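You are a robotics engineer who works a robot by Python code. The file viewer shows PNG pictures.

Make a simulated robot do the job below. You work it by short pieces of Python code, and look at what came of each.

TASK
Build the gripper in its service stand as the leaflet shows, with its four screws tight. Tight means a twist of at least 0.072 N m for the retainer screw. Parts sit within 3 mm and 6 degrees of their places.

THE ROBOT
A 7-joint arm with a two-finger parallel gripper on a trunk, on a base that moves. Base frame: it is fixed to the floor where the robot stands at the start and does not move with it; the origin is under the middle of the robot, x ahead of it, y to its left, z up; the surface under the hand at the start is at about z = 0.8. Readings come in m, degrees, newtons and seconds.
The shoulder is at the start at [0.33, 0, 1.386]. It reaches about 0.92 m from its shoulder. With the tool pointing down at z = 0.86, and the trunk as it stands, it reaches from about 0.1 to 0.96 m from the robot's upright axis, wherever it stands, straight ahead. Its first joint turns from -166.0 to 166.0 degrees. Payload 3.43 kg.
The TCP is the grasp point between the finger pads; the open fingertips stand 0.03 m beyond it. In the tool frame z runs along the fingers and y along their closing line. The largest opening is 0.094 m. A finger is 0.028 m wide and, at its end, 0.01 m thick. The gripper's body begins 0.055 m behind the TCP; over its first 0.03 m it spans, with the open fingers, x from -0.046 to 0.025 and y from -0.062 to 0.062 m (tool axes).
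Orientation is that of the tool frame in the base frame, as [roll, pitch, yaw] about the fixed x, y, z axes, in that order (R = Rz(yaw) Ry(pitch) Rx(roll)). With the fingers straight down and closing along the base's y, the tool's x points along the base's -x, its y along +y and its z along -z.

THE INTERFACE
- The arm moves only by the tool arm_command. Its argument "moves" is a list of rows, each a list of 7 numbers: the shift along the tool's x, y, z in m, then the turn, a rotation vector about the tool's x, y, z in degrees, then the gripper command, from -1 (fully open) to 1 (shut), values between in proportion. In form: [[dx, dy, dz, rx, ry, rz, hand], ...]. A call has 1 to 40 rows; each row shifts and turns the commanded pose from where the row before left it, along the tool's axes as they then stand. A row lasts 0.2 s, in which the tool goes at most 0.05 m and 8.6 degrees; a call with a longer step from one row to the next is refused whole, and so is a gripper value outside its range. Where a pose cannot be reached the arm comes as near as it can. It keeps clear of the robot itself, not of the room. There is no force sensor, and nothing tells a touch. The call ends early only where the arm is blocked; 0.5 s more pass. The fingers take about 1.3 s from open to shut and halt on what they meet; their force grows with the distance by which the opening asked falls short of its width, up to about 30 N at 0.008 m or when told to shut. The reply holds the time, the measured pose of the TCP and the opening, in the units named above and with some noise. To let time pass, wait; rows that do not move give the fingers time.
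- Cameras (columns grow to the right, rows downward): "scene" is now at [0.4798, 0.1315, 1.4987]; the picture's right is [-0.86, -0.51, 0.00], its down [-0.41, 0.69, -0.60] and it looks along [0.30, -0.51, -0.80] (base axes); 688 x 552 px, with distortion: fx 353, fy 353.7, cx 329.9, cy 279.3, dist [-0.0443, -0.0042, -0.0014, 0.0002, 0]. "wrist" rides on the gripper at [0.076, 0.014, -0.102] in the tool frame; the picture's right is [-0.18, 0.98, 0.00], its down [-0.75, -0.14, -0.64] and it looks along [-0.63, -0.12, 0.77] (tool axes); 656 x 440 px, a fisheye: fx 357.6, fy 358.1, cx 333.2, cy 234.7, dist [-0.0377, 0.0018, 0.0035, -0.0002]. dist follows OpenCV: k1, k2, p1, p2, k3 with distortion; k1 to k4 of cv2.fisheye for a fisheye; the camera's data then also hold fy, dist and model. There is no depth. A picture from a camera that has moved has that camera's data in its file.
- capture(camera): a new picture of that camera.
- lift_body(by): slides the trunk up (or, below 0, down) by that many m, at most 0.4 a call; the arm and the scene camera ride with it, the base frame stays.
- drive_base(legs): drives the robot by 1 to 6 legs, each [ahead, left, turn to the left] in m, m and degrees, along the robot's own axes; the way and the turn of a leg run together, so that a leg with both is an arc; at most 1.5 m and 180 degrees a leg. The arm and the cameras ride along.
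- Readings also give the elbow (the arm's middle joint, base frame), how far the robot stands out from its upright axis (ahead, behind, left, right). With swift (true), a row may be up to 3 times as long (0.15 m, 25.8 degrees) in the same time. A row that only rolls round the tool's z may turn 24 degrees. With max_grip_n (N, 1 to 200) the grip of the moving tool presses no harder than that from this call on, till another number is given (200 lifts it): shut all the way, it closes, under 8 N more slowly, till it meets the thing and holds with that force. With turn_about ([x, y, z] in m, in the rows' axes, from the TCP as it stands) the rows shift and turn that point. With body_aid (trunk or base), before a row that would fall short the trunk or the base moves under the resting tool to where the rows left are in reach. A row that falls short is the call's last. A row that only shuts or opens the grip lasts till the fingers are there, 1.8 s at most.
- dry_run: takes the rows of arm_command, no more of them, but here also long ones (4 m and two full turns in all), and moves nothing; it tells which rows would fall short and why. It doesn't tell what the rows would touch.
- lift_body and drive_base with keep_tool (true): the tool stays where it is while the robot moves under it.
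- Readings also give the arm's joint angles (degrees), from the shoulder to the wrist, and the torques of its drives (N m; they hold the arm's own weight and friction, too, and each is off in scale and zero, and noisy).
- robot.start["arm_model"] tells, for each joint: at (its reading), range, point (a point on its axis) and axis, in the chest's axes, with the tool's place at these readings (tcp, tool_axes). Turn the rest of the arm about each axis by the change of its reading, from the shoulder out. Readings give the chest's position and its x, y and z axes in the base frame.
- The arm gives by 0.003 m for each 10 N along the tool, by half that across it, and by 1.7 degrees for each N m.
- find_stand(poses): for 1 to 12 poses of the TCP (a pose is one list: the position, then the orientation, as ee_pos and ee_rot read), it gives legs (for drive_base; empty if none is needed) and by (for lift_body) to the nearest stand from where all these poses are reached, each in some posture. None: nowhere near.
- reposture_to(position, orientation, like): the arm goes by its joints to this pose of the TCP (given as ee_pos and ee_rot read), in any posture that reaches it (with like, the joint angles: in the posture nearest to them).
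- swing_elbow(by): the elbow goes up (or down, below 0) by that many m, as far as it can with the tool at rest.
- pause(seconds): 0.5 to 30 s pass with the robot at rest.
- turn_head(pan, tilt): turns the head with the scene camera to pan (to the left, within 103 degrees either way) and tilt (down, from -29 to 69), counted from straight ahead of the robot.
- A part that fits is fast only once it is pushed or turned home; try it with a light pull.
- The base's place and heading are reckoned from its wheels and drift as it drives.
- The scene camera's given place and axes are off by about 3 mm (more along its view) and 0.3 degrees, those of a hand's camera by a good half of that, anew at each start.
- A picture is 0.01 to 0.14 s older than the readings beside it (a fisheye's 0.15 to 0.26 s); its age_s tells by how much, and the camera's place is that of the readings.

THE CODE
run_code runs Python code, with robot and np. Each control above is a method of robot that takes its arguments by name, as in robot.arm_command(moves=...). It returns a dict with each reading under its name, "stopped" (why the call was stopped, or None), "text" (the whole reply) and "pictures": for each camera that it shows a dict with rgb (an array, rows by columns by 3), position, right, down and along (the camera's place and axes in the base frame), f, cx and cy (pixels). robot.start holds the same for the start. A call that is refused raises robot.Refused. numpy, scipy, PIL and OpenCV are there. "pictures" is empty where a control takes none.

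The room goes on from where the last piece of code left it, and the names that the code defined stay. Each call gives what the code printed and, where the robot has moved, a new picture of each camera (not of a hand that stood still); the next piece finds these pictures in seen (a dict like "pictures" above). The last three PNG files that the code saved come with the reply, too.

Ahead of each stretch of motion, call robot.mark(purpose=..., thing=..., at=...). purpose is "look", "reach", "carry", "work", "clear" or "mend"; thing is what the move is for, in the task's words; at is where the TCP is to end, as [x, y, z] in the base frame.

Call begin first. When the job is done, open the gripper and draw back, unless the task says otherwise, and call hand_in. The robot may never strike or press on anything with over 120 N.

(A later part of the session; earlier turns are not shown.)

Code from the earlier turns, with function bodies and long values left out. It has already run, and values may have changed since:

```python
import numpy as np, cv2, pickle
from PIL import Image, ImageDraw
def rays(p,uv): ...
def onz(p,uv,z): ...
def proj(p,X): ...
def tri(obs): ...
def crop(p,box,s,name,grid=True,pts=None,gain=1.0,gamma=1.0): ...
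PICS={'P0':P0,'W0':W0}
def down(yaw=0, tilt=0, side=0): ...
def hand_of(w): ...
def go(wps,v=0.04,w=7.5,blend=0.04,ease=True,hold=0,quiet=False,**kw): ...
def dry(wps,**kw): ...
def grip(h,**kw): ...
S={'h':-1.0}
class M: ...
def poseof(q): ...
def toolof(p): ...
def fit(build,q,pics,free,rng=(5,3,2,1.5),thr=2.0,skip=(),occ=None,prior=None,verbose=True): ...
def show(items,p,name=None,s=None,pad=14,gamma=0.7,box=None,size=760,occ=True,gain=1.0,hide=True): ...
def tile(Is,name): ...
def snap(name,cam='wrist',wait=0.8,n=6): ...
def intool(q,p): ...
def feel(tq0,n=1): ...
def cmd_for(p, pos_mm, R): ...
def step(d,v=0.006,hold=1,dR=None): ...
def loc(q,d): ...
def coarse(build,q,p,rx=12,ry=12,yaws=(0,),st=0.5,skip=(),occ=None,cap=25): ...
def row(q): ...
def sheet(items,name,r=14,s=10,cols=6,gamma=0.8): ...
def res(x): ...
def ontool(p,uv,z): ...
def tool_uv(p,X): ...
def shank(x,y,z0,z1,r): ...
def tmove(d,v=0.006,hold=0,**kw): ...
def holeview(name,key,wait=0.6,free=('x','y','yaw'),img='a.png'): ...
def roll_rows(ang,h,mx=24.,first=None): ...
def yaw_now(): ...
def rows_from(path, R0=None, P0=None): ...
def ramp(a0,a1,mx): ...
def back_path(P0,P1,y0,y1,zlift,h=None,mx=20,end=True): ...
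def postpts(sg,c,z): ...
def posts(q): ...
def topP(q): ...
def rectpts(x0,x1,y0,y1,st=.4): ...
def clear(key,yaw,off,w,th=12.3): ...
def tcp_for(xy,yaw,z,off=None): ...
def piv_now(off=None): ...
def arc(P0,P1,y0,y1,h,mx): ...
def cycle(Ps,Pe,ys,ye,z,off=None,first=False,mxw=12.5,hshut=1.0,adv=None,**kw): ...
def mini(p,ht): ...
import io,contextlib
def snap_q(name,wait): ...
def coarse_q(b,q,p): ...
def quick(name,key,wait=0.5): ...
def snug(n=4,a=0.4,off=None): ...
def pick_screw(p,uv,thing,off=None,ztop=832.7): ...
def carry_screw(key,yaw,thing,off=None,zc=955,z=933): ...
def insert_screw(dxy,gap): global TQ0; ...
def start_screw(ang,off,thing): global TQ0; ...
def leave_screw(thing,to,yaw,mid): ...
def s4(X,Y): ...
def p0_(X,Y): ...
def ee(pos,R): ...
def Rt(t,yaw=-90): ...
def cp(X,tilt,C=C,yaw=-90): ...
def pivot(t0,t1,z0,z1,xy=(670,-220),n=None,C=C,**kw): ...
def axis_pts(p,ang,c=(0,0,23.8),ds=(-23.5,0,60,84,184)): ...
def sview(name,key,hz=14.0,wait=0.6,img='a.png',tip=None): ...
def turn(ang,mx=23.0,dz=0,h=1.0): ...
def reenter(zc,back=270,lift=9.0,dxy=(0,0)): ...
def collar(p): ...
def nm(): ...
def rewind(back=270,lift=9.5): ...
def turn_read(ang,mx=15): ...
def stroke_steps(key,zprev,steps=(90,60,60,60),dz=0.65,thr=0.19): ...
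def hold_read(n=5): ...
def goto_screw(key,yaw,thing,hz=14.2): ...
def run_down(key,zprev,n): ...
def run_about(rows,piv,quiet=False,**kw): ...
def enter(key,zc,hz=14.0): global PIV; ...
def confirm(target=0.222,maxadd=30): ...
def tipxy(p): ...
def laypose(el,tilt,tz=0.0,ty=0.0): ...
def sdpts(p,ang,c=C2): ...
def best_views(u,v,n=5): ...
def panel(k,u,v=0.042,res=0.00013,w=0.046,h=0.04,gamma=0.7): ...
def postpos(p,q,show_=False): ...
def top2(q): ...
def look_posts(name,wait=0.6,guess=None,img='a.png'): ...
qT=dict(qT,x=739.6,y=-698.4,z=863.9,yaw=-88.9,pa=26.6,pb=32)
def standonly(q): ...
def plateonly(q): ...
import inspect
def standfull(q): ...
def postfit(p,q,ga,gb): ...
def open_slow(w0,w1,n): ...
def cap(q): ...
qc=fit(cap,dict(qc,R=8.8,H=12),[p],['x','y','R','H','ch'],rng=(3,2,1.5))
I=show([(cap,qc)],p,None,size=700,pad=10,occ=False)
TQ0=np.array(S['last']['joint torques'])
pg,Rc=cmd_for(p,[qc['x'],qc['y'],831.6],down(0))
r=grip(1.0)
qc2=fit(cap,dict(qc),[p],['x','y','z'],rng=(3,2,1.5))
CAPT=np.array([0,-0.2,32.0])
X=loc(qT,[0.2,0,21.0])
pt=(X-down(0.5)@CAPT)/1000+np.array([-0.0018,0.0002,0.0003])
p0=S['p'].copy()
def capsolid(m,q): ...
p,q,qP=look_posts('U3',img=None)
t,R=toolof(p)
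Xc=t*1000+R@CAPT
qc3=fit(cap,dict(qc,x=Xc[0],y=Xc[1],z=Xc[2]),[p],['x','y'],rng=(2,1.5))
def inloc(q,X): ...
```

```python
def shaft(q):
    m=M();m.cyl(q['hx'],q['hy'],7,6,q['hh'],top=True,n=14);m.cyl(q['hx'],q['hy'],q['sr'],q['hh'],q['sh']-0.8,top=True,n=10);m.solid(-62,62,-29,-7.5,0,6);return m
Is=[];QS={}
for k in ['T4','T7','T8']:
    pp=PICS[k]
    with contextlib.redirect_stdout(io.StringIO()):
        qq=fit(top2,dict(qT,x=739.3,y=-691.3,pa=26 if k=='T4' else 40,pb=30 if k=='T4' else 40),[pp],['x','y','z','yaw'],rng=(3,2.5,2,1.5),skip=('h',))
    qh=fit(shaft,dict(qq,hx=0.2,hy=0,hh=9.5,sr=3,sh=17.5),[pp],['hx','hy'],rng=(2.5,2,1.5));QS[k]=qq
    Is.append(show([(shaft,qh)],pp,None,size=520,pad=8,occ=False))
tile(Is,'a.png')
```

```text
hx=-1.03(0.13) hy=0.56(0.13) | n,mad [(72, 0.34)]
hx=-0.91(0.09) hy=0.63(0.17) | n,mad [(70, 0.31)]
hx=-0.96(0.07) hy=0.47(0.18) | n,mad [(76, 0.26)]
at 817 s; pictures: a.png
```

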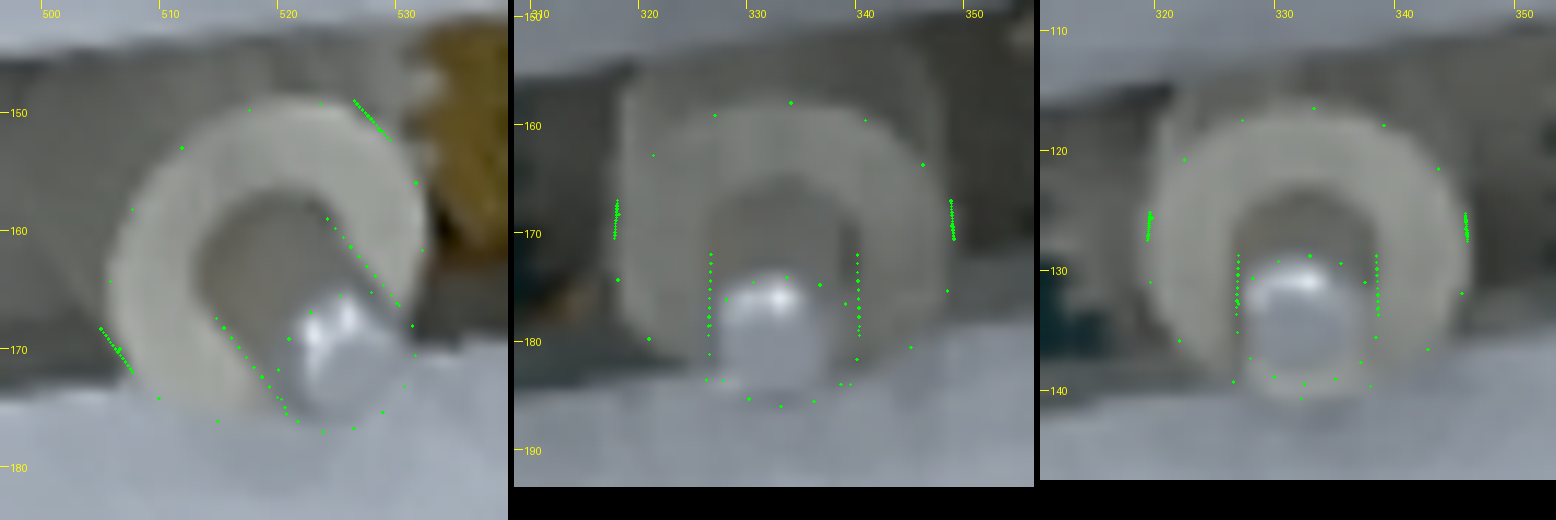

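```python
robot.mark(purpose='work',thing='orange cap',at=(S['p']-[0,0,0.012]).tolist())
step([-0.8,-0.4,-0.8],v=0.004,hold=0)
TQ0=np.array(S['last']['joint torques'])
for d in (3.5,3,3):
    F,e=step([0,0,-d],v=0.005,hold=1)
    if abs(F[2])>7: break
def capview(name):
    p,q,qP=look_posts(name,img=None);t,R=toolof(p);Xc=t*1000+R@CAPT
    qc3=fit(cap,dict(qc,x=Xc[0],y=Xc[1],z=Xc[2]),[p],['x','y'],rng=(2,1.5))
    print('cap in local',inloc(q,[qc3['x'],qc3['y'],qc3['z']]).round(2),'nominal',inloc(q,Xc).round(2))
    show([(cap,qc3)],p,'a.png',size=900,pad=40,occ=False);return p,q
p,q=capview('U4')
```

```text
cmd [ 737.4 -690.7  916. ] ee-cmd [ 3.3 -0.9 -1.9] w 0.0166 F [-9.3  4.5  6.8] M [-0.78 -2.   -0.1 ]
cmd [ 737.4 -690.7  912.5] ee-cmd [ 1.  -0.2 -2.1] w 0.0166 F [ 0.8 -1.1  0.3] M [0.31 0.25 0.01]
cmd [ 737.4 -690.7  909.5] ee-cmd [ 1.4  0.7 -0.7] w 0.0166 F [ 0.5 -0.  -0.1] M [0.07 0.13 0.01]
cmd [ 737.4 -690.7  906.5] ee-cmd [ 2.6 -0.1 -0.2] w 0.0166 F [-1.8 -0.4  1.7] M [ 0.22 -0.33  0.04]
x=739.77(0.10) y=-691.38(0.07) z=863.39(0.17) yaw=-89.52(0.08) | n,mad [(186, 0.26)]
pa=40.11(0.12) pb=39.70(0.15) ya=-0.79(0.18) yb=-0.72(0.20) | n,mad [(70, 0.36)]
x=740.24(0.11) y=-691.08(0.15) | n,mad [(23, 0.21)]
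cap in local [-0.29  0.47 11.2 ] nominal [-0.4   0.34 11.2 ]
at 820 s; pictures: scene, wrist, a.png
```

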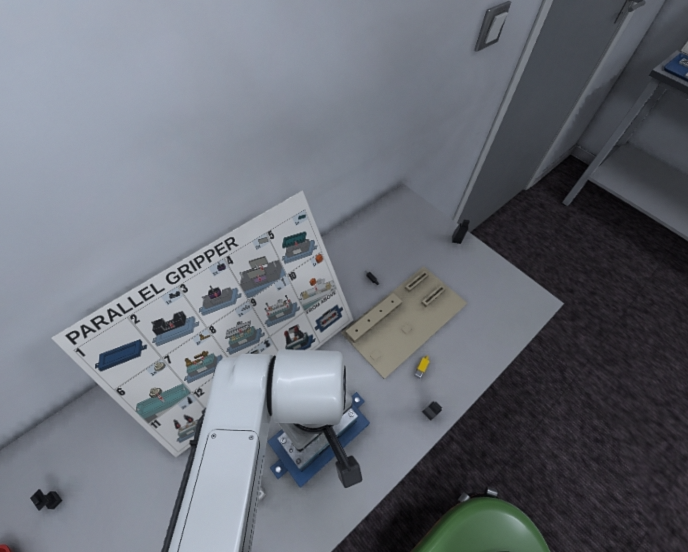

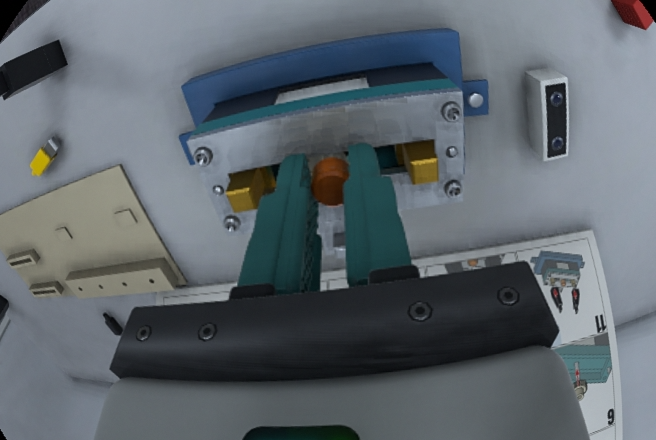

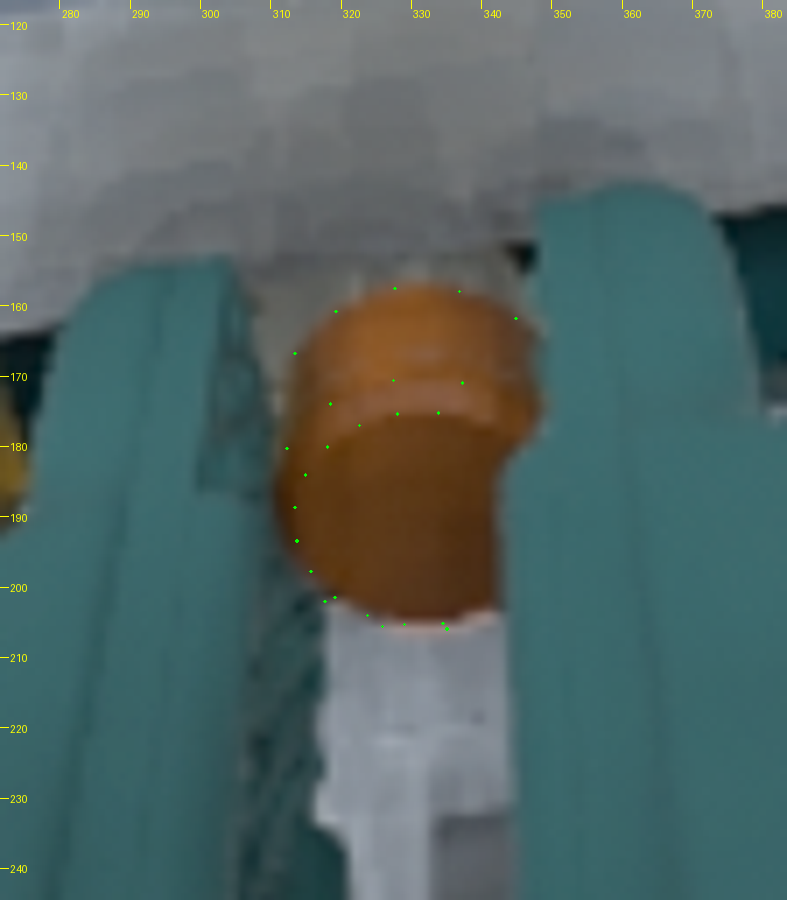

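```python
for d in (2.5,2,2,1.5,1.5):
    F,e=step([0,0,-d],v=0.005,hold=1)
    if abs(F[2])>15: break
p,q=capview('U5')
```

```text
cmd [ 737.4 -690.7  904. ] ee-cmd [ 1.5 -0.8  0.4] w 0.0166 F [-0.8 -0.8  1.3] M [ 0.28 -0.15  0.08]
cmd [ 737.4 -690.7  902. ] ee-cmd [ 1.4 -0.6  2.1] w 0.0166 F [ 1.2 -1.4  5.1] M [0.15 0.11 0.05]
cmd [ 737.4 -690.7  900. ] ee-cmd [ 1.5 -0.7  4.1] w 0.0166 F [-2.6  0.  14.5] M [ 0.25 -0.27  0.05]
cmd [ 737.4 -690.7  898.5] ee-cmd [ 1.4 -0.7  5.6] w 0.0166 F [ 0.7 -2.  15.5] M [0.55 0.08 0.11]
x=738.97(0.09) y=-692.05(0.07) z=863.21(0.16) yaw=-89.49(0.08) | n,mad [(191, 0.27)]
pa=40.18(0.12) pb=39.70(0.13) ya=-0.80(0.16) yb=-0.82(0.15) | n,mad [(71, 0.4)]
x=739.54(0.12) y=-691.53(0.22) | n,mad [(23, 0.28)]
cap in local [-0.51  0.57  8.73] nominal [-0.53  0.46  8.73]
at 822 s; pictures: scene, wrist, a.png
```

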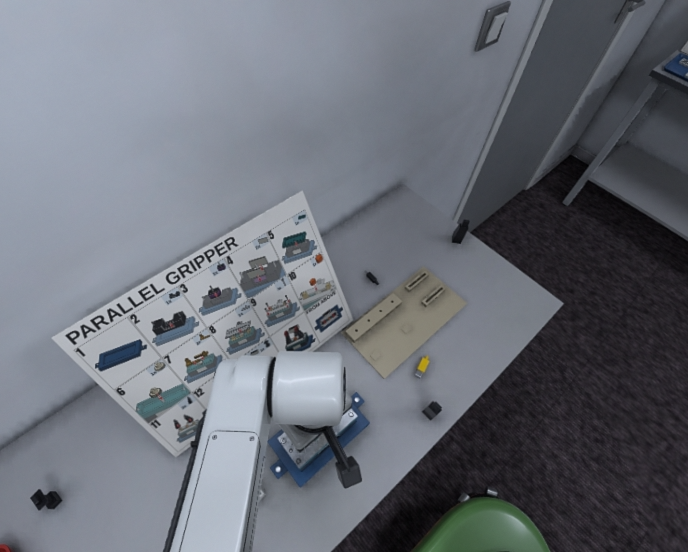

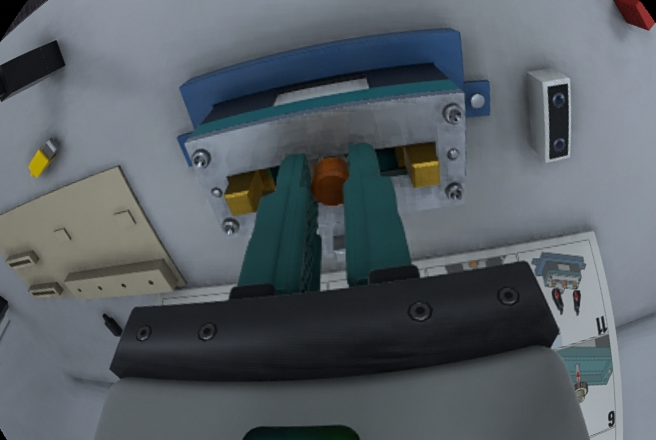

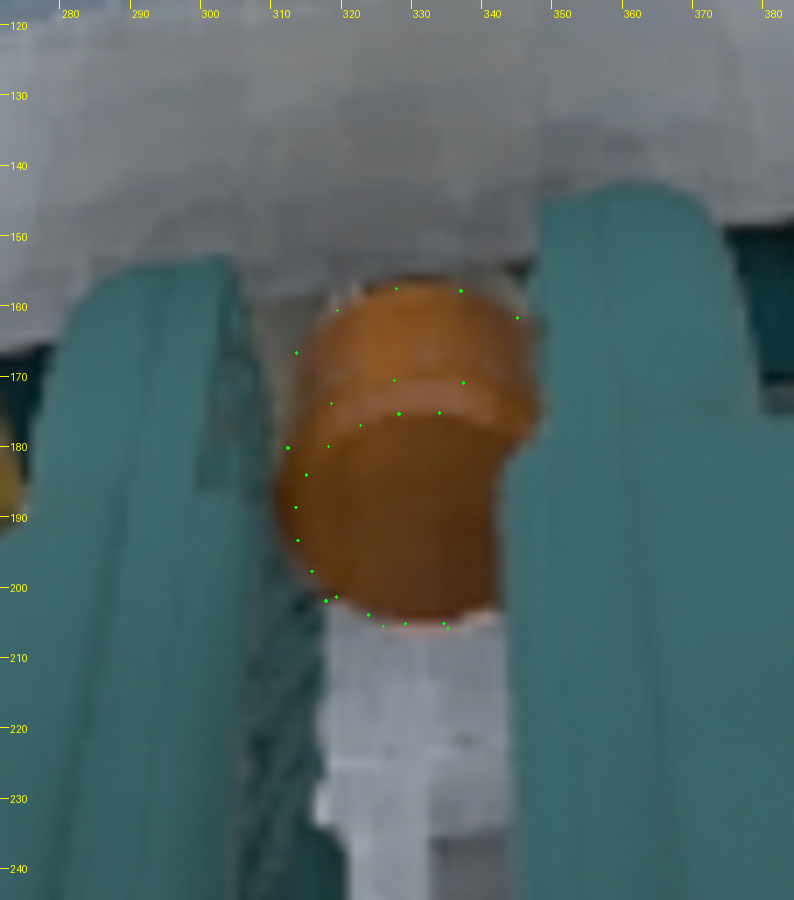

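```python
step([0,0,-1.5],v=0.005,hold=1)
step([0,0,7.0],v=0.008,hold=1)
F,e=step([0,0,2.5],v=0.004,hold=1)
p,q=capview('U6')
```

```text
cmd [ 737.4 -690.7  897. ] ee-cmd [ 1.5 -0.7  7.1] w 0.0166 F [-2.5 -0.  17.6] M [ 0.33 -0.19  0.07]
cmd [ 737.4 -690.7  904. ] ee-cmd [ 1.3 -1.3  0.5] w 0.0166 F [ 1.1 -1.   0.8] M [0.39 0.   0.1 ]
cmd [ 737.4 -690.7  906.5] ee-cmd [ 1.4 -1.3 -2.2] w 0.0166 F [-0.3 -1.5 -3.4] M [0.4  0.07 0.05]
x=739.23(0.10) y=-691.63(0.07) z=862.53(0.17) yaw=-89.53(0.09) | n,mad [(188, 0.27)]
pa=39.87(0.13) pb=39.68(0.22) ya=-0.82(0.24) yb=-0.77(0.26) | n,mad [(68, 0.43)]
x=739.45(0.12) y=-691.94(0.16) | n,mad [(23, 0.25)]
cap in local [0.31 0.21 9.52] nominal [0.22 0.06 9.52]
at 825 s; pictures: scene, wrist, a.png
```

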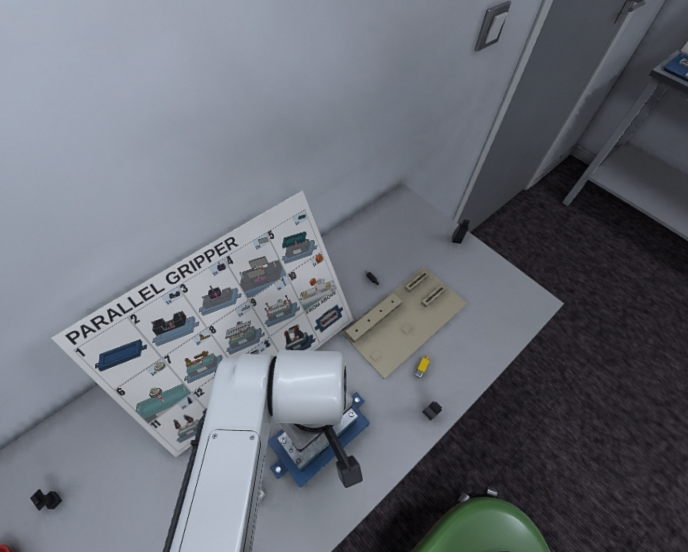

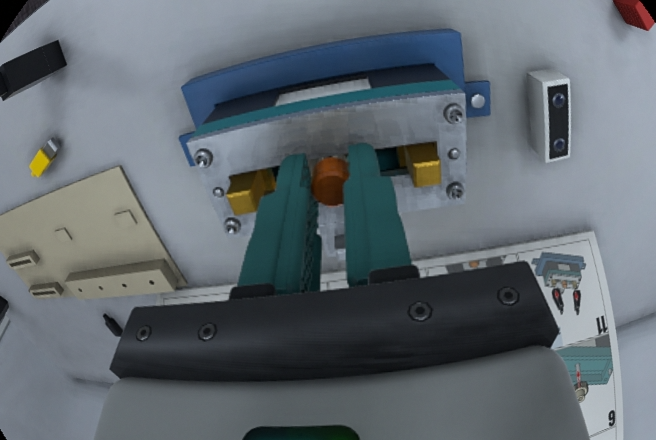

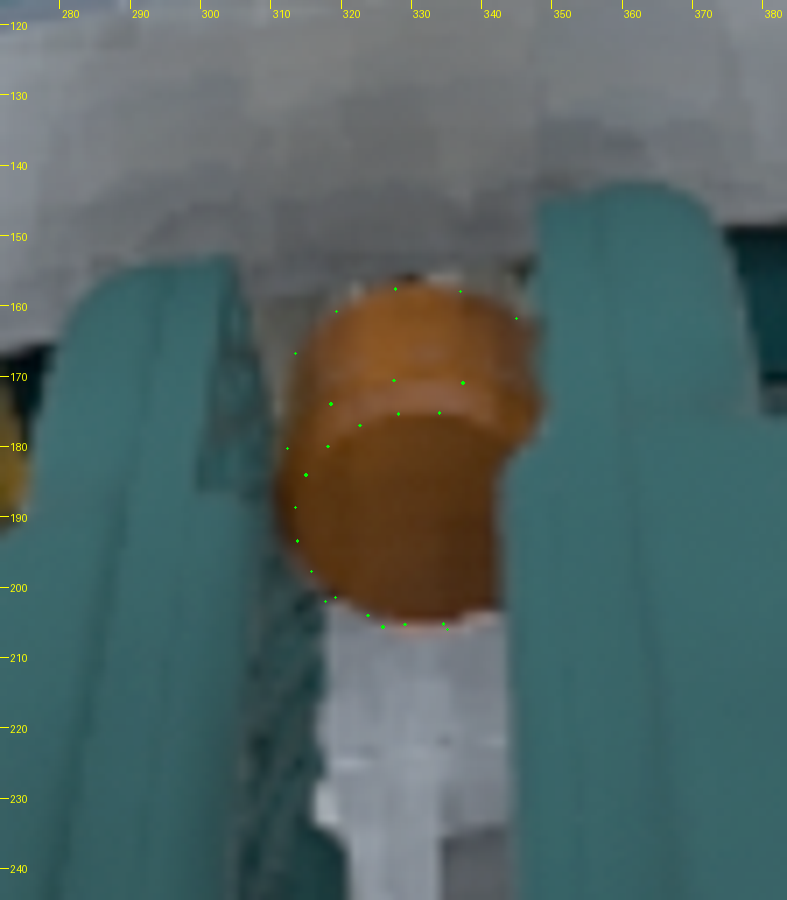

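```python
robot.mark(purpose='clear',thing='orange cap',at=(S['p']+[0,0,0.04]).tolist())
go([(S['p']+[0,0,-0.002],None)],v=0.005,quiet=True)
grip(hand_of(0.034))
go([(S['p']+[0.001,0,0.045],None)],v=0.025,quiet=True)
p,q,qP=look_posts('U7',img=None)
X=loc(q,[-0.5,0.5,9.3]);qc4=fit(cap,dict(qc,x=X[0],y=X[1],z=X[2]),[p],['x','y','z'],rng=(2,1.5));print(inloc(q,[qc4['x'],qc4['y'],qc4['z']]))
show([(cap,qc4),(posts,qP)],p,'a.png',size=1100,pad=30,occ=False)
tile([panel('B5',.043),panel('L5',.127)],'b.png')
F1=np.array([0.634,-0.872,0.83])
def cropat(k,X,r=50,s=5,gamma=0.55):
    pp=PICS[k];uv=proj(pp,np.array(X));u,v=np.array(uv).ravel()[:2];u=int(np.clip(u,r,pp['rgb'].shape[1]-r));v=int(np.clip(v,r,pp['rgb'].shape[0]-r))
    crop(pp,(u-r,v-r,u+r,v+r),s,'t.png',gamma=gamma);return Image.open('t.png').copy()
tile([cropat(k,F1,55,5) for k in ['T1','T5','U7']],'c.png')
```

```text
t 826.2 pos [0.7398, -0.6918, 0.9043] rot [179.7, -0.2, -179.5] w 0.0334 err mm [ 2.4 -1.1 -0.2] deg [ 0.3  0.2 -0. ] stop None
   q [-87.3, 66.0, 122.5, 116.9, -52.7, -75.7, -41.5] tq [-0.17, 12.86, -7.53, 5.85, -0.87, -0.09, 0.07]
x=739.02(0.09) y=-691.72(0.06) z=862.61(0.18) yaw=-89.35(0.08) | n,mad [(242, 0.22)]
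pa=40.19(0.12) pb=40.29(0.14) ya=-0.10(0.21) yb=-0.55(0.21) | n,mad [(75, 0.38)]
x=739.35(0.67) y=-691.14(0.14) z=872.73(1.61) | n,mad [(49, 0.26)]
[-0.57683473  0.33920197 10.11728836]
at 828 s; pictures: scene, wrist, b.png, t.png, c.png
```

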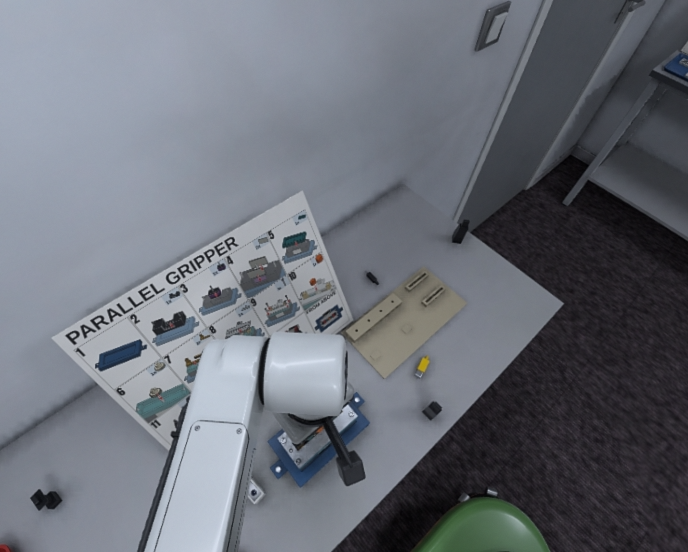

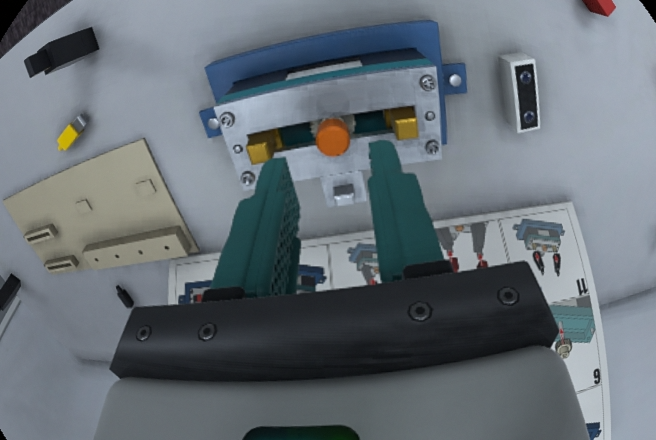

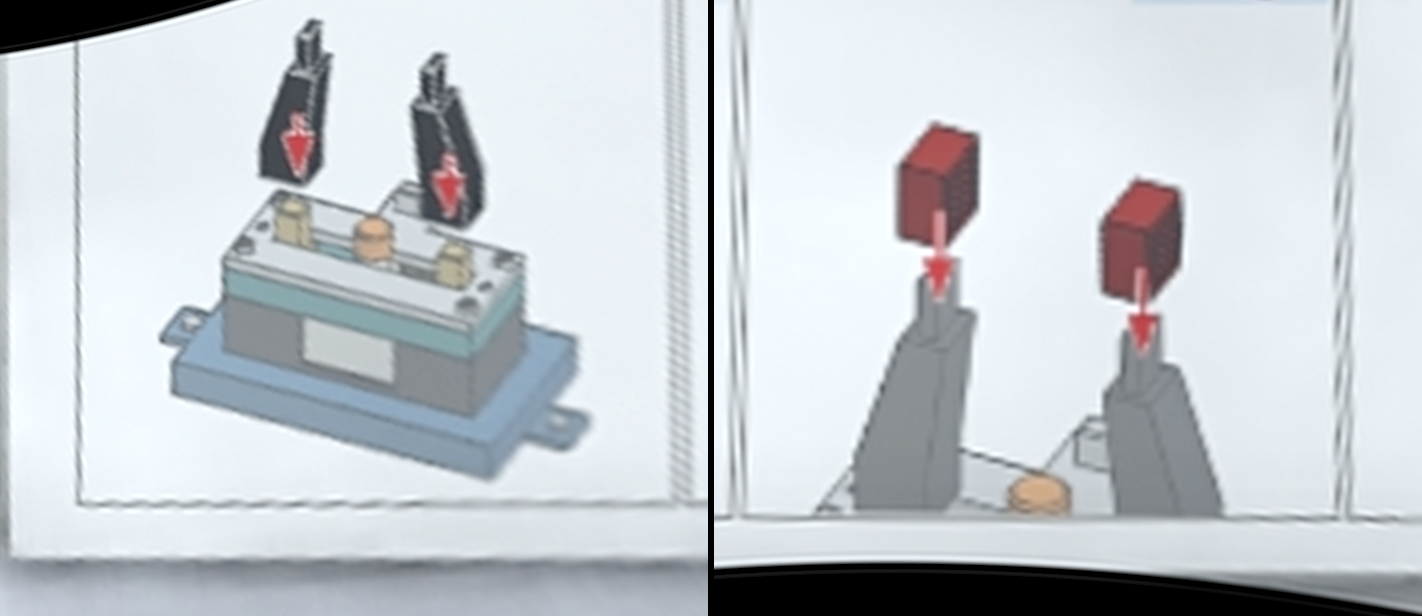

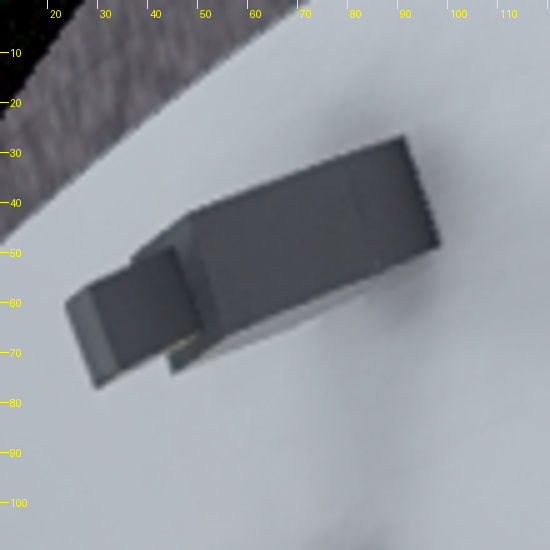

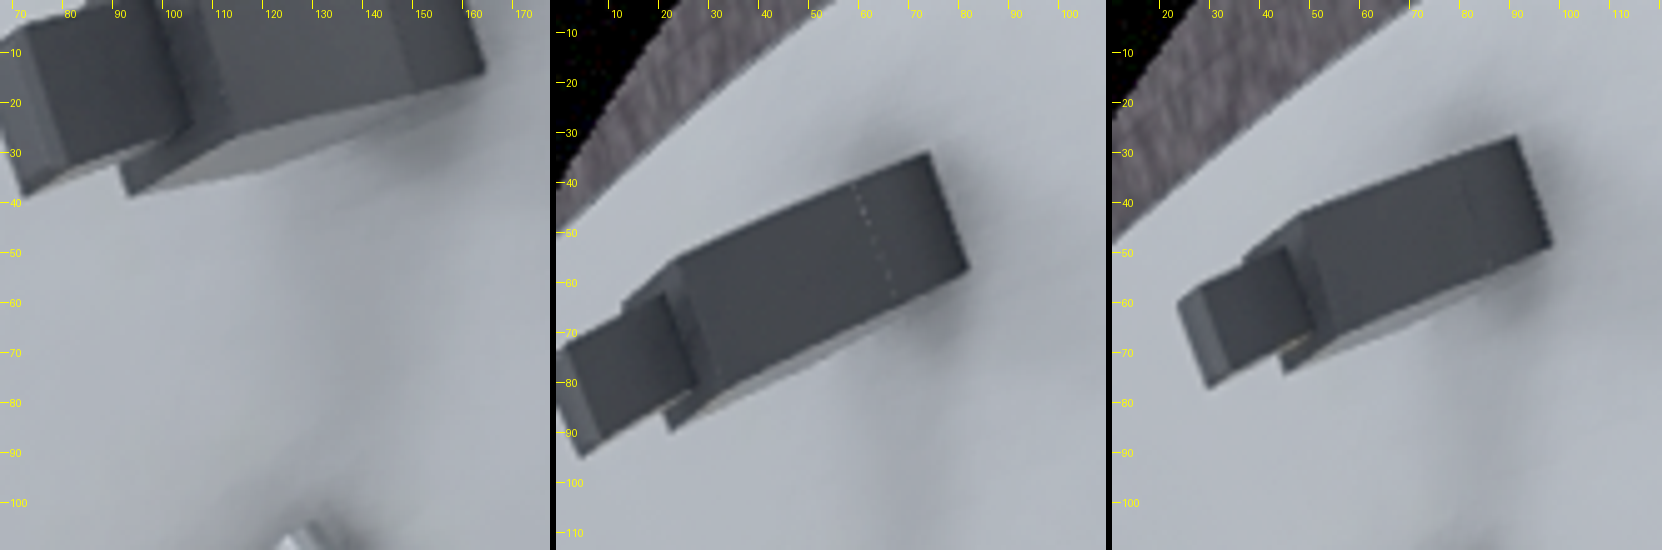

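```python
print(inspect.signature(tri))
P={'base':{'U7':(98.7,48.5),'T5':(82.3,57),'T1':(164.5,13.5)},
'h1':{'U7':(86,53.5),'T5':(67,63.5),'T1':(150,18)},
'fo':{'U7':(55.5,65.5),'T5':(32,80),'T1':(113,27)},
'fi':{'U7':(45,74),'T5':(22.5,90),'T1':(93.5,39)},
'tbo':{'U7':(51,66),'T5':(27.5,80.5),'T1':(105.5,25)},
'tto':{'U7':(34,74),'T5':(9,91.5),'T1':(81.5,33.5)},
'tti':{'U7':(30,77),'T5':(4.5,95),'T1':(72.5,39)},
'base2':{'U7':(91.5,26.5),'T5':(74.5,34)},'fo2':{'U7':(49,42),'T5':(24,55)},'tto2':{'U7':(28.5,56.5),'T5':(1.5,72)}}
def tri2(d):
    A=np.zeros((3,3));b=np.zeros(3)
    for k,uv in d.items():
        pp=PICS[k];v=rays(pp,np.array([uv],float))[0];v/=np.linalg.norm(v);Pm=np.eye(3)-np.outer(v,v);A+=Pm;b+=Pm@np.array(pp['position'])
    X=np.linalg.solve(A,b);return X*1000,[np.linalg.norm(np.ravel(proj(PICS[k],X))-uv).round(1) for k,uv in d.items()]
for k,d in P.items(): X,e=tri2(d);print(k,X.round(1),e)
# other views of both fingers
for nm_,X in (('f1',[0.634,-0.872,0.84]),('f2',[0.87,-1.23,0.84])):
    out=[]
    for k,pp in PICS.items():
        uv=np.ravel(proj(pp,np.array(X)));d=np.array(X)-pp['position']
        if d@np.array(pp['along'])>0 and 30<uv[0]<620 and 30<uv[1]<(260 if pp['model']=='fisheye' else 520): out.append((round(float(np.linalg.norm(d)),2),k))
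    print(nm_,sorted(out)[:14])
```

```text
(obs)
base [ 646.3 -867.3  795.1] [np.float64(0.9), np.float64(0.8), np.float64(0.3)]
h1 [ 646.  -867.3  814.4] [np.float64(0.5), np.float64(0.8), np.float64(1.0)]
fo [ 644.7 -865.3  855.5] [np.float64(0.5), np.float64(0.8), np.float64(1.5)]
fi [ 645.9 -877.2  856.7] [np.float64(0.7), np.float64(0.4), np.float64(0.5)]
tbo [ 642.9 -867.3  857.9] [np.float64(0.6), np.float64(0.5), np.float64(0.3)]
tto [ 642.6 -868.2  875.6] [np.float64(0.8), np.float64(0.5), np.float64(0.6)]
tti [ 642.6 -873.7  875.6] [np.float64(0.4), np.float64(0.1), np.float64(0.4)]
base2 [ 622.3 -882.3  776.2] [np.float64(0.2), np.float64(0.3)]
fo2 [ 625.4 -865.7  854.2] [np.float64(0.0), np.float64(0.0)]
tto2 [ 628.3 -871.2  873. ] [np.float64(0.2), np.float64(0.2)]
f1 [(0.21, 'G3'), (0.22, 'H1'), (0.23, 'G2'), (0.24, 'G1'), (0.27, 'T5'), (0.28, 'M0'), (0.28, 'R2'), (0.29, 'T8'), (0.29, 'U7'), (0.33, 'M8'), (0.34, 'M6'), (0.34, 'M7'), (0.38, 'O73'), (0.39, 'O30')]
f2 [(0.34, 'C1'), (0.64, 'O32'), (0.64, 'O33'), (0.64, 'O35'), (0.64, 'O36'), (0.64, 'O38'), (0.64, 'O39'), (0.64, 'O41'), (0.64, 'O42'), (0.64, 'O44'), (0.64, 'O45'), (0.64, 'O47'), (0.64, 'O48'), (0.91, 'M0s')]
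at 828 s; pictures: none, as the robot has not moved
```

```python
def fing(q):
    # +x = outward (sloped side)
    m=M();a,b,h1,h2,h3=q['a'],q['b'],q['h1'],q['h2'],q['h3'];x0,x1,b2,t0,t1,tb=q['x0'],q['x1'],q['b2'],q['t0'],q['t1'],q['tb']
    m.rect(-a,a,-b,b,0,tag='bot');m.rect(x0,x1,-b2,b2,h2,tag='ft');m.rect(t0,t1,-tb,tb,h3,tag='tt')
    for s in(-1,1):
        for xa,xb,xt in((-a,x0,t0),(a,x1,t1)):
            m.seg((xa,s*b,0),(xa,s*b,h1),tag='v');m.seg((xa,s*b,h1),(xb,s*b2,h2),tag='sl');m.seg((xt,s*tb,h2),(xt,s*tb,h3),tag='tv')
    m.solid(-a,a,-b,b,0,h1);n=12
    for i in range(n):
        f0,f1=i/n,(i+1)/n
        m.solid(max(-a+(x0+a)*f0,-a+(x0+a)*f1),min(a+(x1-a)*f0,a+(x1-a)*f1),-min(b,b+(b2-b)*f1),min(b,b+(b2-b)*f1),h1+(h2-h1)*f0,h1+(h2-h1)*f1)
    m.solid(t0,t1,-tb,tb,h2,h3)
    return m
FD=dict(a=10.5,b=10.5,h1=17,h2=58,h3=76,x0=-14,x1=-2,b2=10.0,t0=-11.5,t1=-5.5,tb=7)
qf=dict(FD,x=634.5,y=-873,z=799.5,yaw=91)
pics=[PICS[k] for k in ['T1','T5','U7','T8']]
qf=coarse(fing,qf,PICS['U7'],8,8,yaws=(-4,-2,0,2,4))
qf=fit(fing,qf,pics,['x','y','yaw','b','h2','h3','x0','x1','b2','t0','t1','tb'],rng=(6,4,3,2,1.5))
tile([show([(fing,qf)],pp,None,size=500,pad=8,occ=False,gamma=0.5) for pp in [PICS['T1'],PICS['U7'],PICS['T8s']]],'a.png')
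dry([((0.72,-0.76,0.97),down(35),None),((0.634,-0.872,0.94),down(90),None),((0.634,-0.872,0.84),down(90),None),((0.634,-0.872,0.95),down(90),None),((0.739,-0.652,0.95),down(90),None),((0.739,-0.652,0.91),down(90),None)])
```

```text
coarse 3.62 {'x': 636.0, 'y': -865.0, 'yaw': 87.0}
x=635.96(0.07) y=-868.30(0.38) yaw=84.16(0.35) b=10.62(0.08) h2=59.59(1.11) h3=76.03(0.84) x0=-6.30(1.06) x1=2.77(1.11) b2=9.71(0.14) t0=-6.53(0.93) t1=-0.32(0.93) tb=7.35(0.07) | n,mad [(92, 0.52), (144, 0.23), (167, 0.34), (161, 0.66)]
26 every row is in reach
at 828 s; pictures: scene, wrist, a.png
```

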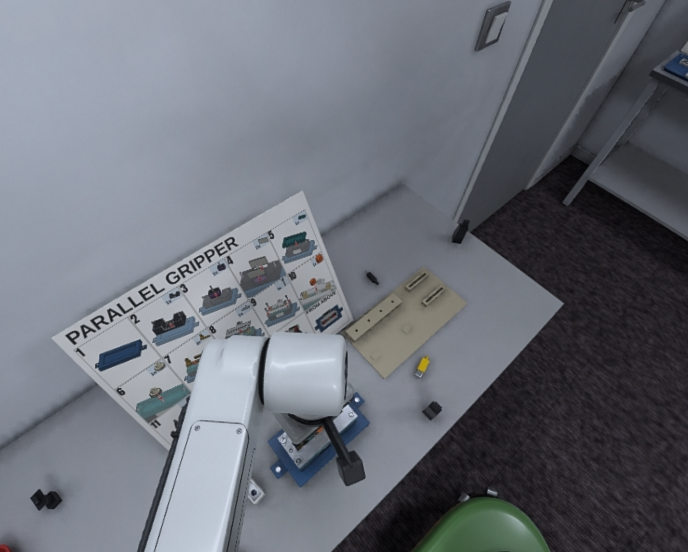

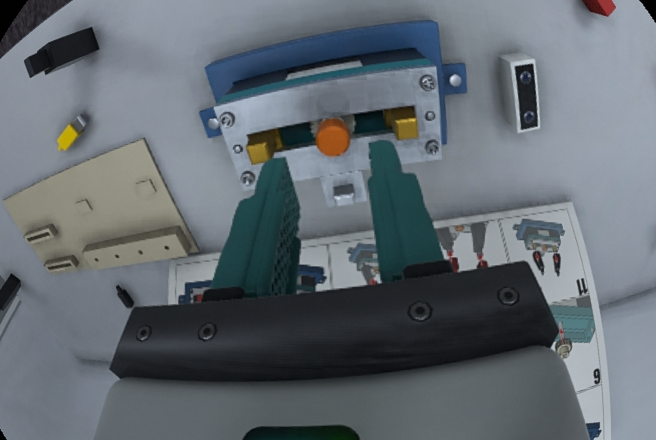

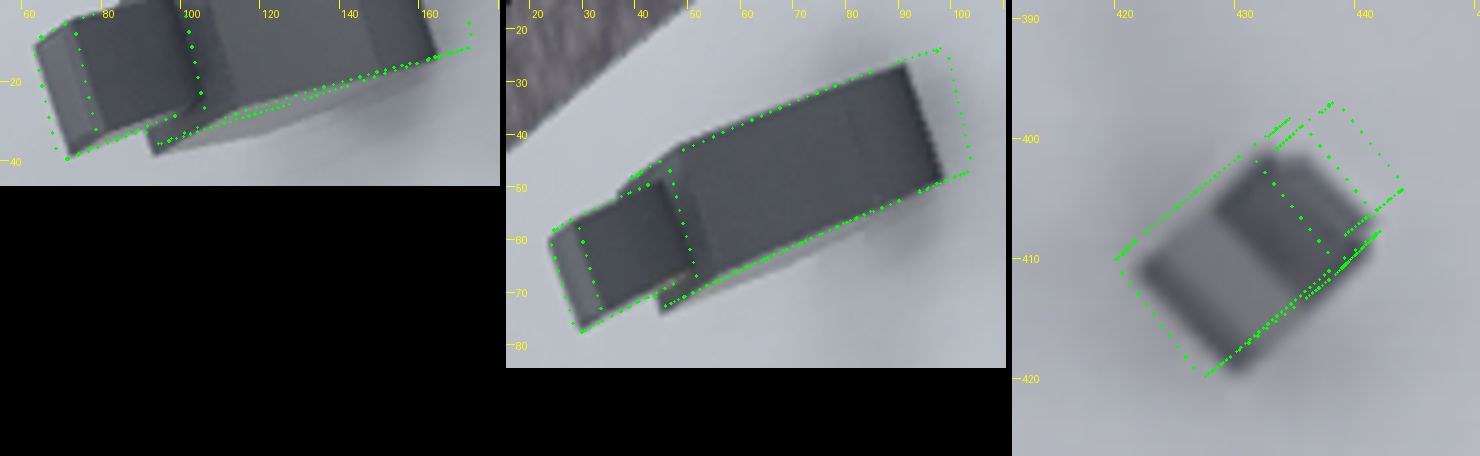

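```python
for k in ['U7','T5','T1']:
    print(k,[ (onz(PICS[k],np.array([P[n][k]],float),0.7995)[0]*1000).round(1) for n in ('base','base2') if k in P[n]])
def onx(k,uv,x):
    pp=PICS[k];v=rays(pp,np.array([uv],float))[0];o=np.array(pp['position'])*1000;return (o+v*(x-o[0])/v[0]).round(1)
for n,x in(('base',646.5),('h1',646.5),('fo',646),('fi',646),('tbo',643),('tto',643),('tti',643)):
    print(n,[onx(k,P[n][k],x) for k in ['U7','T5','T1']])
for k in ['G1','G2','G3','H1','C1']: print(k,PICS[k]['base'],PICS[k]['position'])
tile([cropat(k,[0.634,-0.872,0.83],70,4) for k in ['G1','G3','H1']]+[cropat('C1',[0.87,-1.23,0.84],60,4.66)],'a.png')
```

```text
U7 [array([ 646.6, -865. ,  799.5]), array([ 625.4, -865.2,  799.5])]
T5 [array([ 646.5, -862.9,  799.5]), array([ 626. , -863.1,  799.5])]
T1 [array([ 646.7, -865. ,  799.5])]
base [array([ 646.5, -866.6,  797.3]), array([ 646.5, -862.4,  800.1]), array([ 646.5, -866.2,  797. ])]
h1 [array([ 646.5, -861.2,  822.8]), array([ 646.5, -852.6,  830.4]), array([ 646.5, -868. ,  812.7])]
fo [array([ 646. , -848.1,  874.2]), array([ 646. , -842.1,  876.3]), array([ 646. , -861.1,  861.6])]
fi [array([ 646. , -871.5,  862.9]), array([ 646. , -878.8,  854.9]), array([ 646. , -878.4,  854.8])]
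tbo [array([ 643. , -867.2,  858.6]), array([ 643. , -864. ,  860.4]), array([ 643. , -866.7,  858.5])]
tto [array([ 643. , -862.4,  881.7]), array([ 643. , -864.9,  877.8]), array([ 643. , -866.8,  877. ])]
tti [array([ 643. , -867.9,  881.2]), array([ 643. , -869.8,  878.4]), array([ 643. , -872.3,  877.1])]
G1 [0.1589, -0.7228, 0.9] [ 0.7967638  -0.84546406  1.02031352]
G2 [0.1589, -0.7228, 0.9] [ 0.79125241 -0.79101882  0.98965341]
G3 [0.1589, -0.7228, 0.9] [ 0.78969571 -0.79823179  0.95680959]
H1 [0.1589, -0.7228, 0.9] [ 0.79033231 -0.88201162  0.99937154]
C1 [0.1589, -0.7229, 0.9] [ 0.77894968 -0.99400614  1.06390812]
at 828 s; pictures: t.png
```

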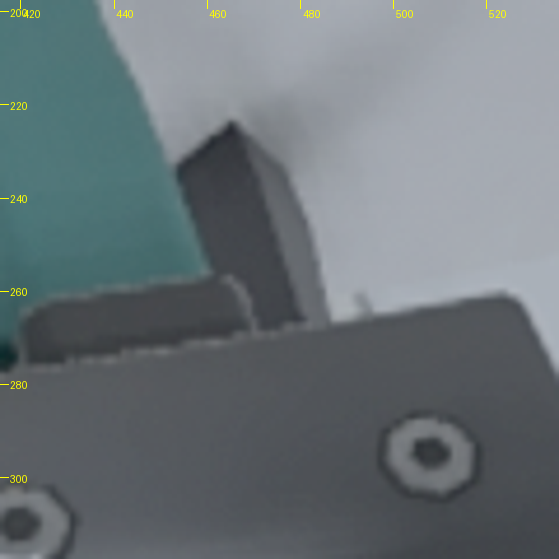

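```python
FD=dict(a=10.5,b=10.5,h1=18,h2=59,h3=77,x0=-13,x1=-1.5,b2=10.0,t0=-10.3,t1=-4.5,tb=7.2)
qf=dict(FD,x=636.1,y=-875,z=799.5,yaw=-89.5)
pics=[PICS[k] for k in ['T1','U7','T8s','M0s']]
tile([show([(fing,qf)],pp,None,size=500,pad=8,occ=False,gamma=0.5) for pp in [PICS['T1'],PICS['U7'],PICS['T8s']]],'a.png')
qf2=fit(fing,qf,[PICS[k] for k in ['T1','T2','T4','U7']],['x','y','yaw','b','h2','h3','x0','x1','b2','t0','t1','tb'],rng=(3,2,1.5))
tile([show([(fing,qf2)],pp,None,size=500,pad=8,occ=False,gamma=0.5) for pp in [PICS['T1'],PICS['U7'],PICS['T8s']]],'b.png')
Is=[]
for yw in (37,127,217,307):
    g=dict(FD,x=872.5,y=-1231.7,z=799.5,yaw=yw)
    Is.append(show([(fing,g)],PICS['T8s'],None,size=400,pad=6,occ=False,gamma=0.5))
tile(Is,'c.png')
```

```text
x=636.49(0.08) y=-875.20(0.12) yaw=-88.52(0.36) b=11.08(0.08) h2=60.54(0.82) h3=80.54(0.51) x0=-14.32(0.59) x1=-3.63(0.66) b2=10.15(0.08) t0=-11.01(0.45) t1=-9.46(0.47) tb=7.29(0.08) | n,mad [(122, 0.32), (128, 0.72), (129, 0.39), (173, 0.15)]
at 828 s; pictures: a.png, b.png, c.png
```

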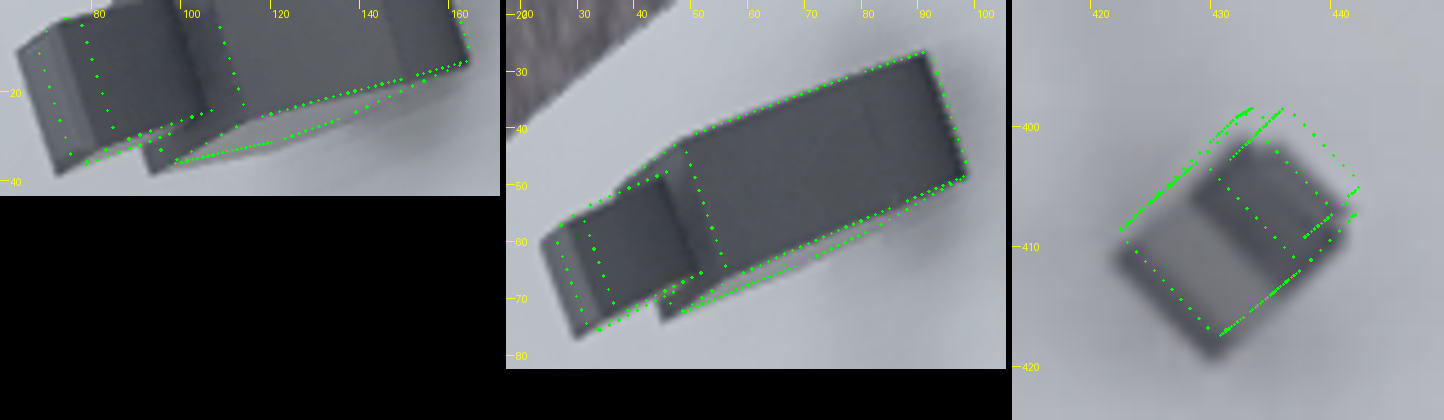

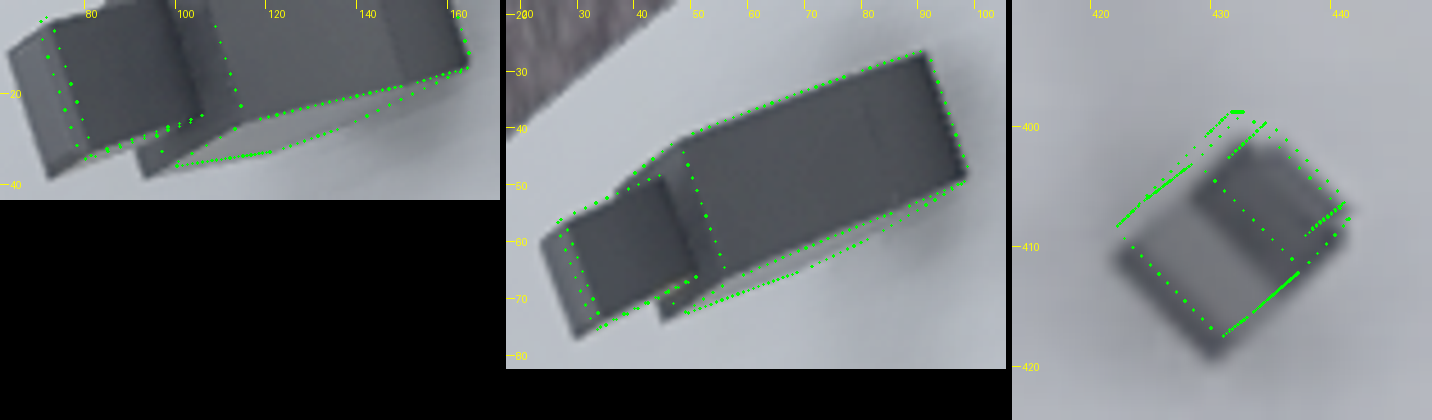

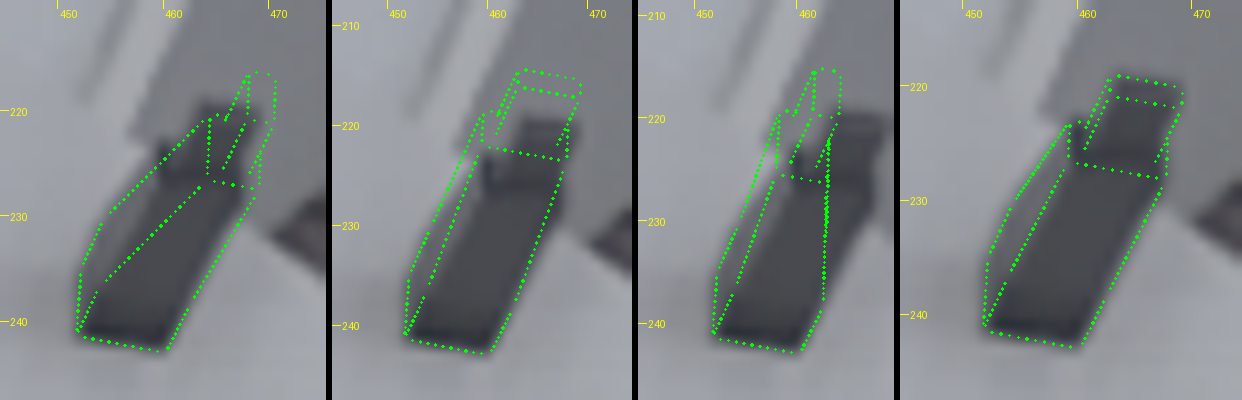

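```python
robot.mark(purpose='reach',thing='first black finger',at=[0.636,-0.873,0.842])
go([((0.70,-0.77,0.96),down(-35),hand_of(0.044)),((0.636,-0.868,0.945),down(-89),None),((0.635,-0.872,0.89),down(-89),None)],v=0.04,w=8.4,blend=0.025)
p=snap('V1',wait=0.6)
qf=dict(FD,x=636.3,y=-875,z=799.5,yaw=-89,h2=60,h3=78)
show([(fing,qf)],p,'a.png',size=1000,pad=25,occ=False,gamma=0.5)
```

```text
t 830.9 pos [0.6373, -0.8726, 0.8894] rot [180.0, -0.3, 91.0] w 0.0438 err mm [ 2.3 -0.6 -0.6] deg [0.3  0.01 0.  ] stop None
   q [-48.8, 63.3, 135.3, 128.6, -40.1, -77.7, -7.3] tq [-0.46, 9.55, -5.19, 6.9, -0.87, 0.03, 0.05]
V1 tool [ 636.9 -871.9  889.6] [ 1.7999e+02 -1.4000e-01  9.1170e+01] w 0.0438 | -cmd [ 1.9  0.1 -0.4] [ 0.14 -0.01  0.17] cam-ee [-0.7  1.2  0.9] fk-tool [ 0.  -1.2 -0. ]
at 832 s; pictures: scene, wrist, a.png
```

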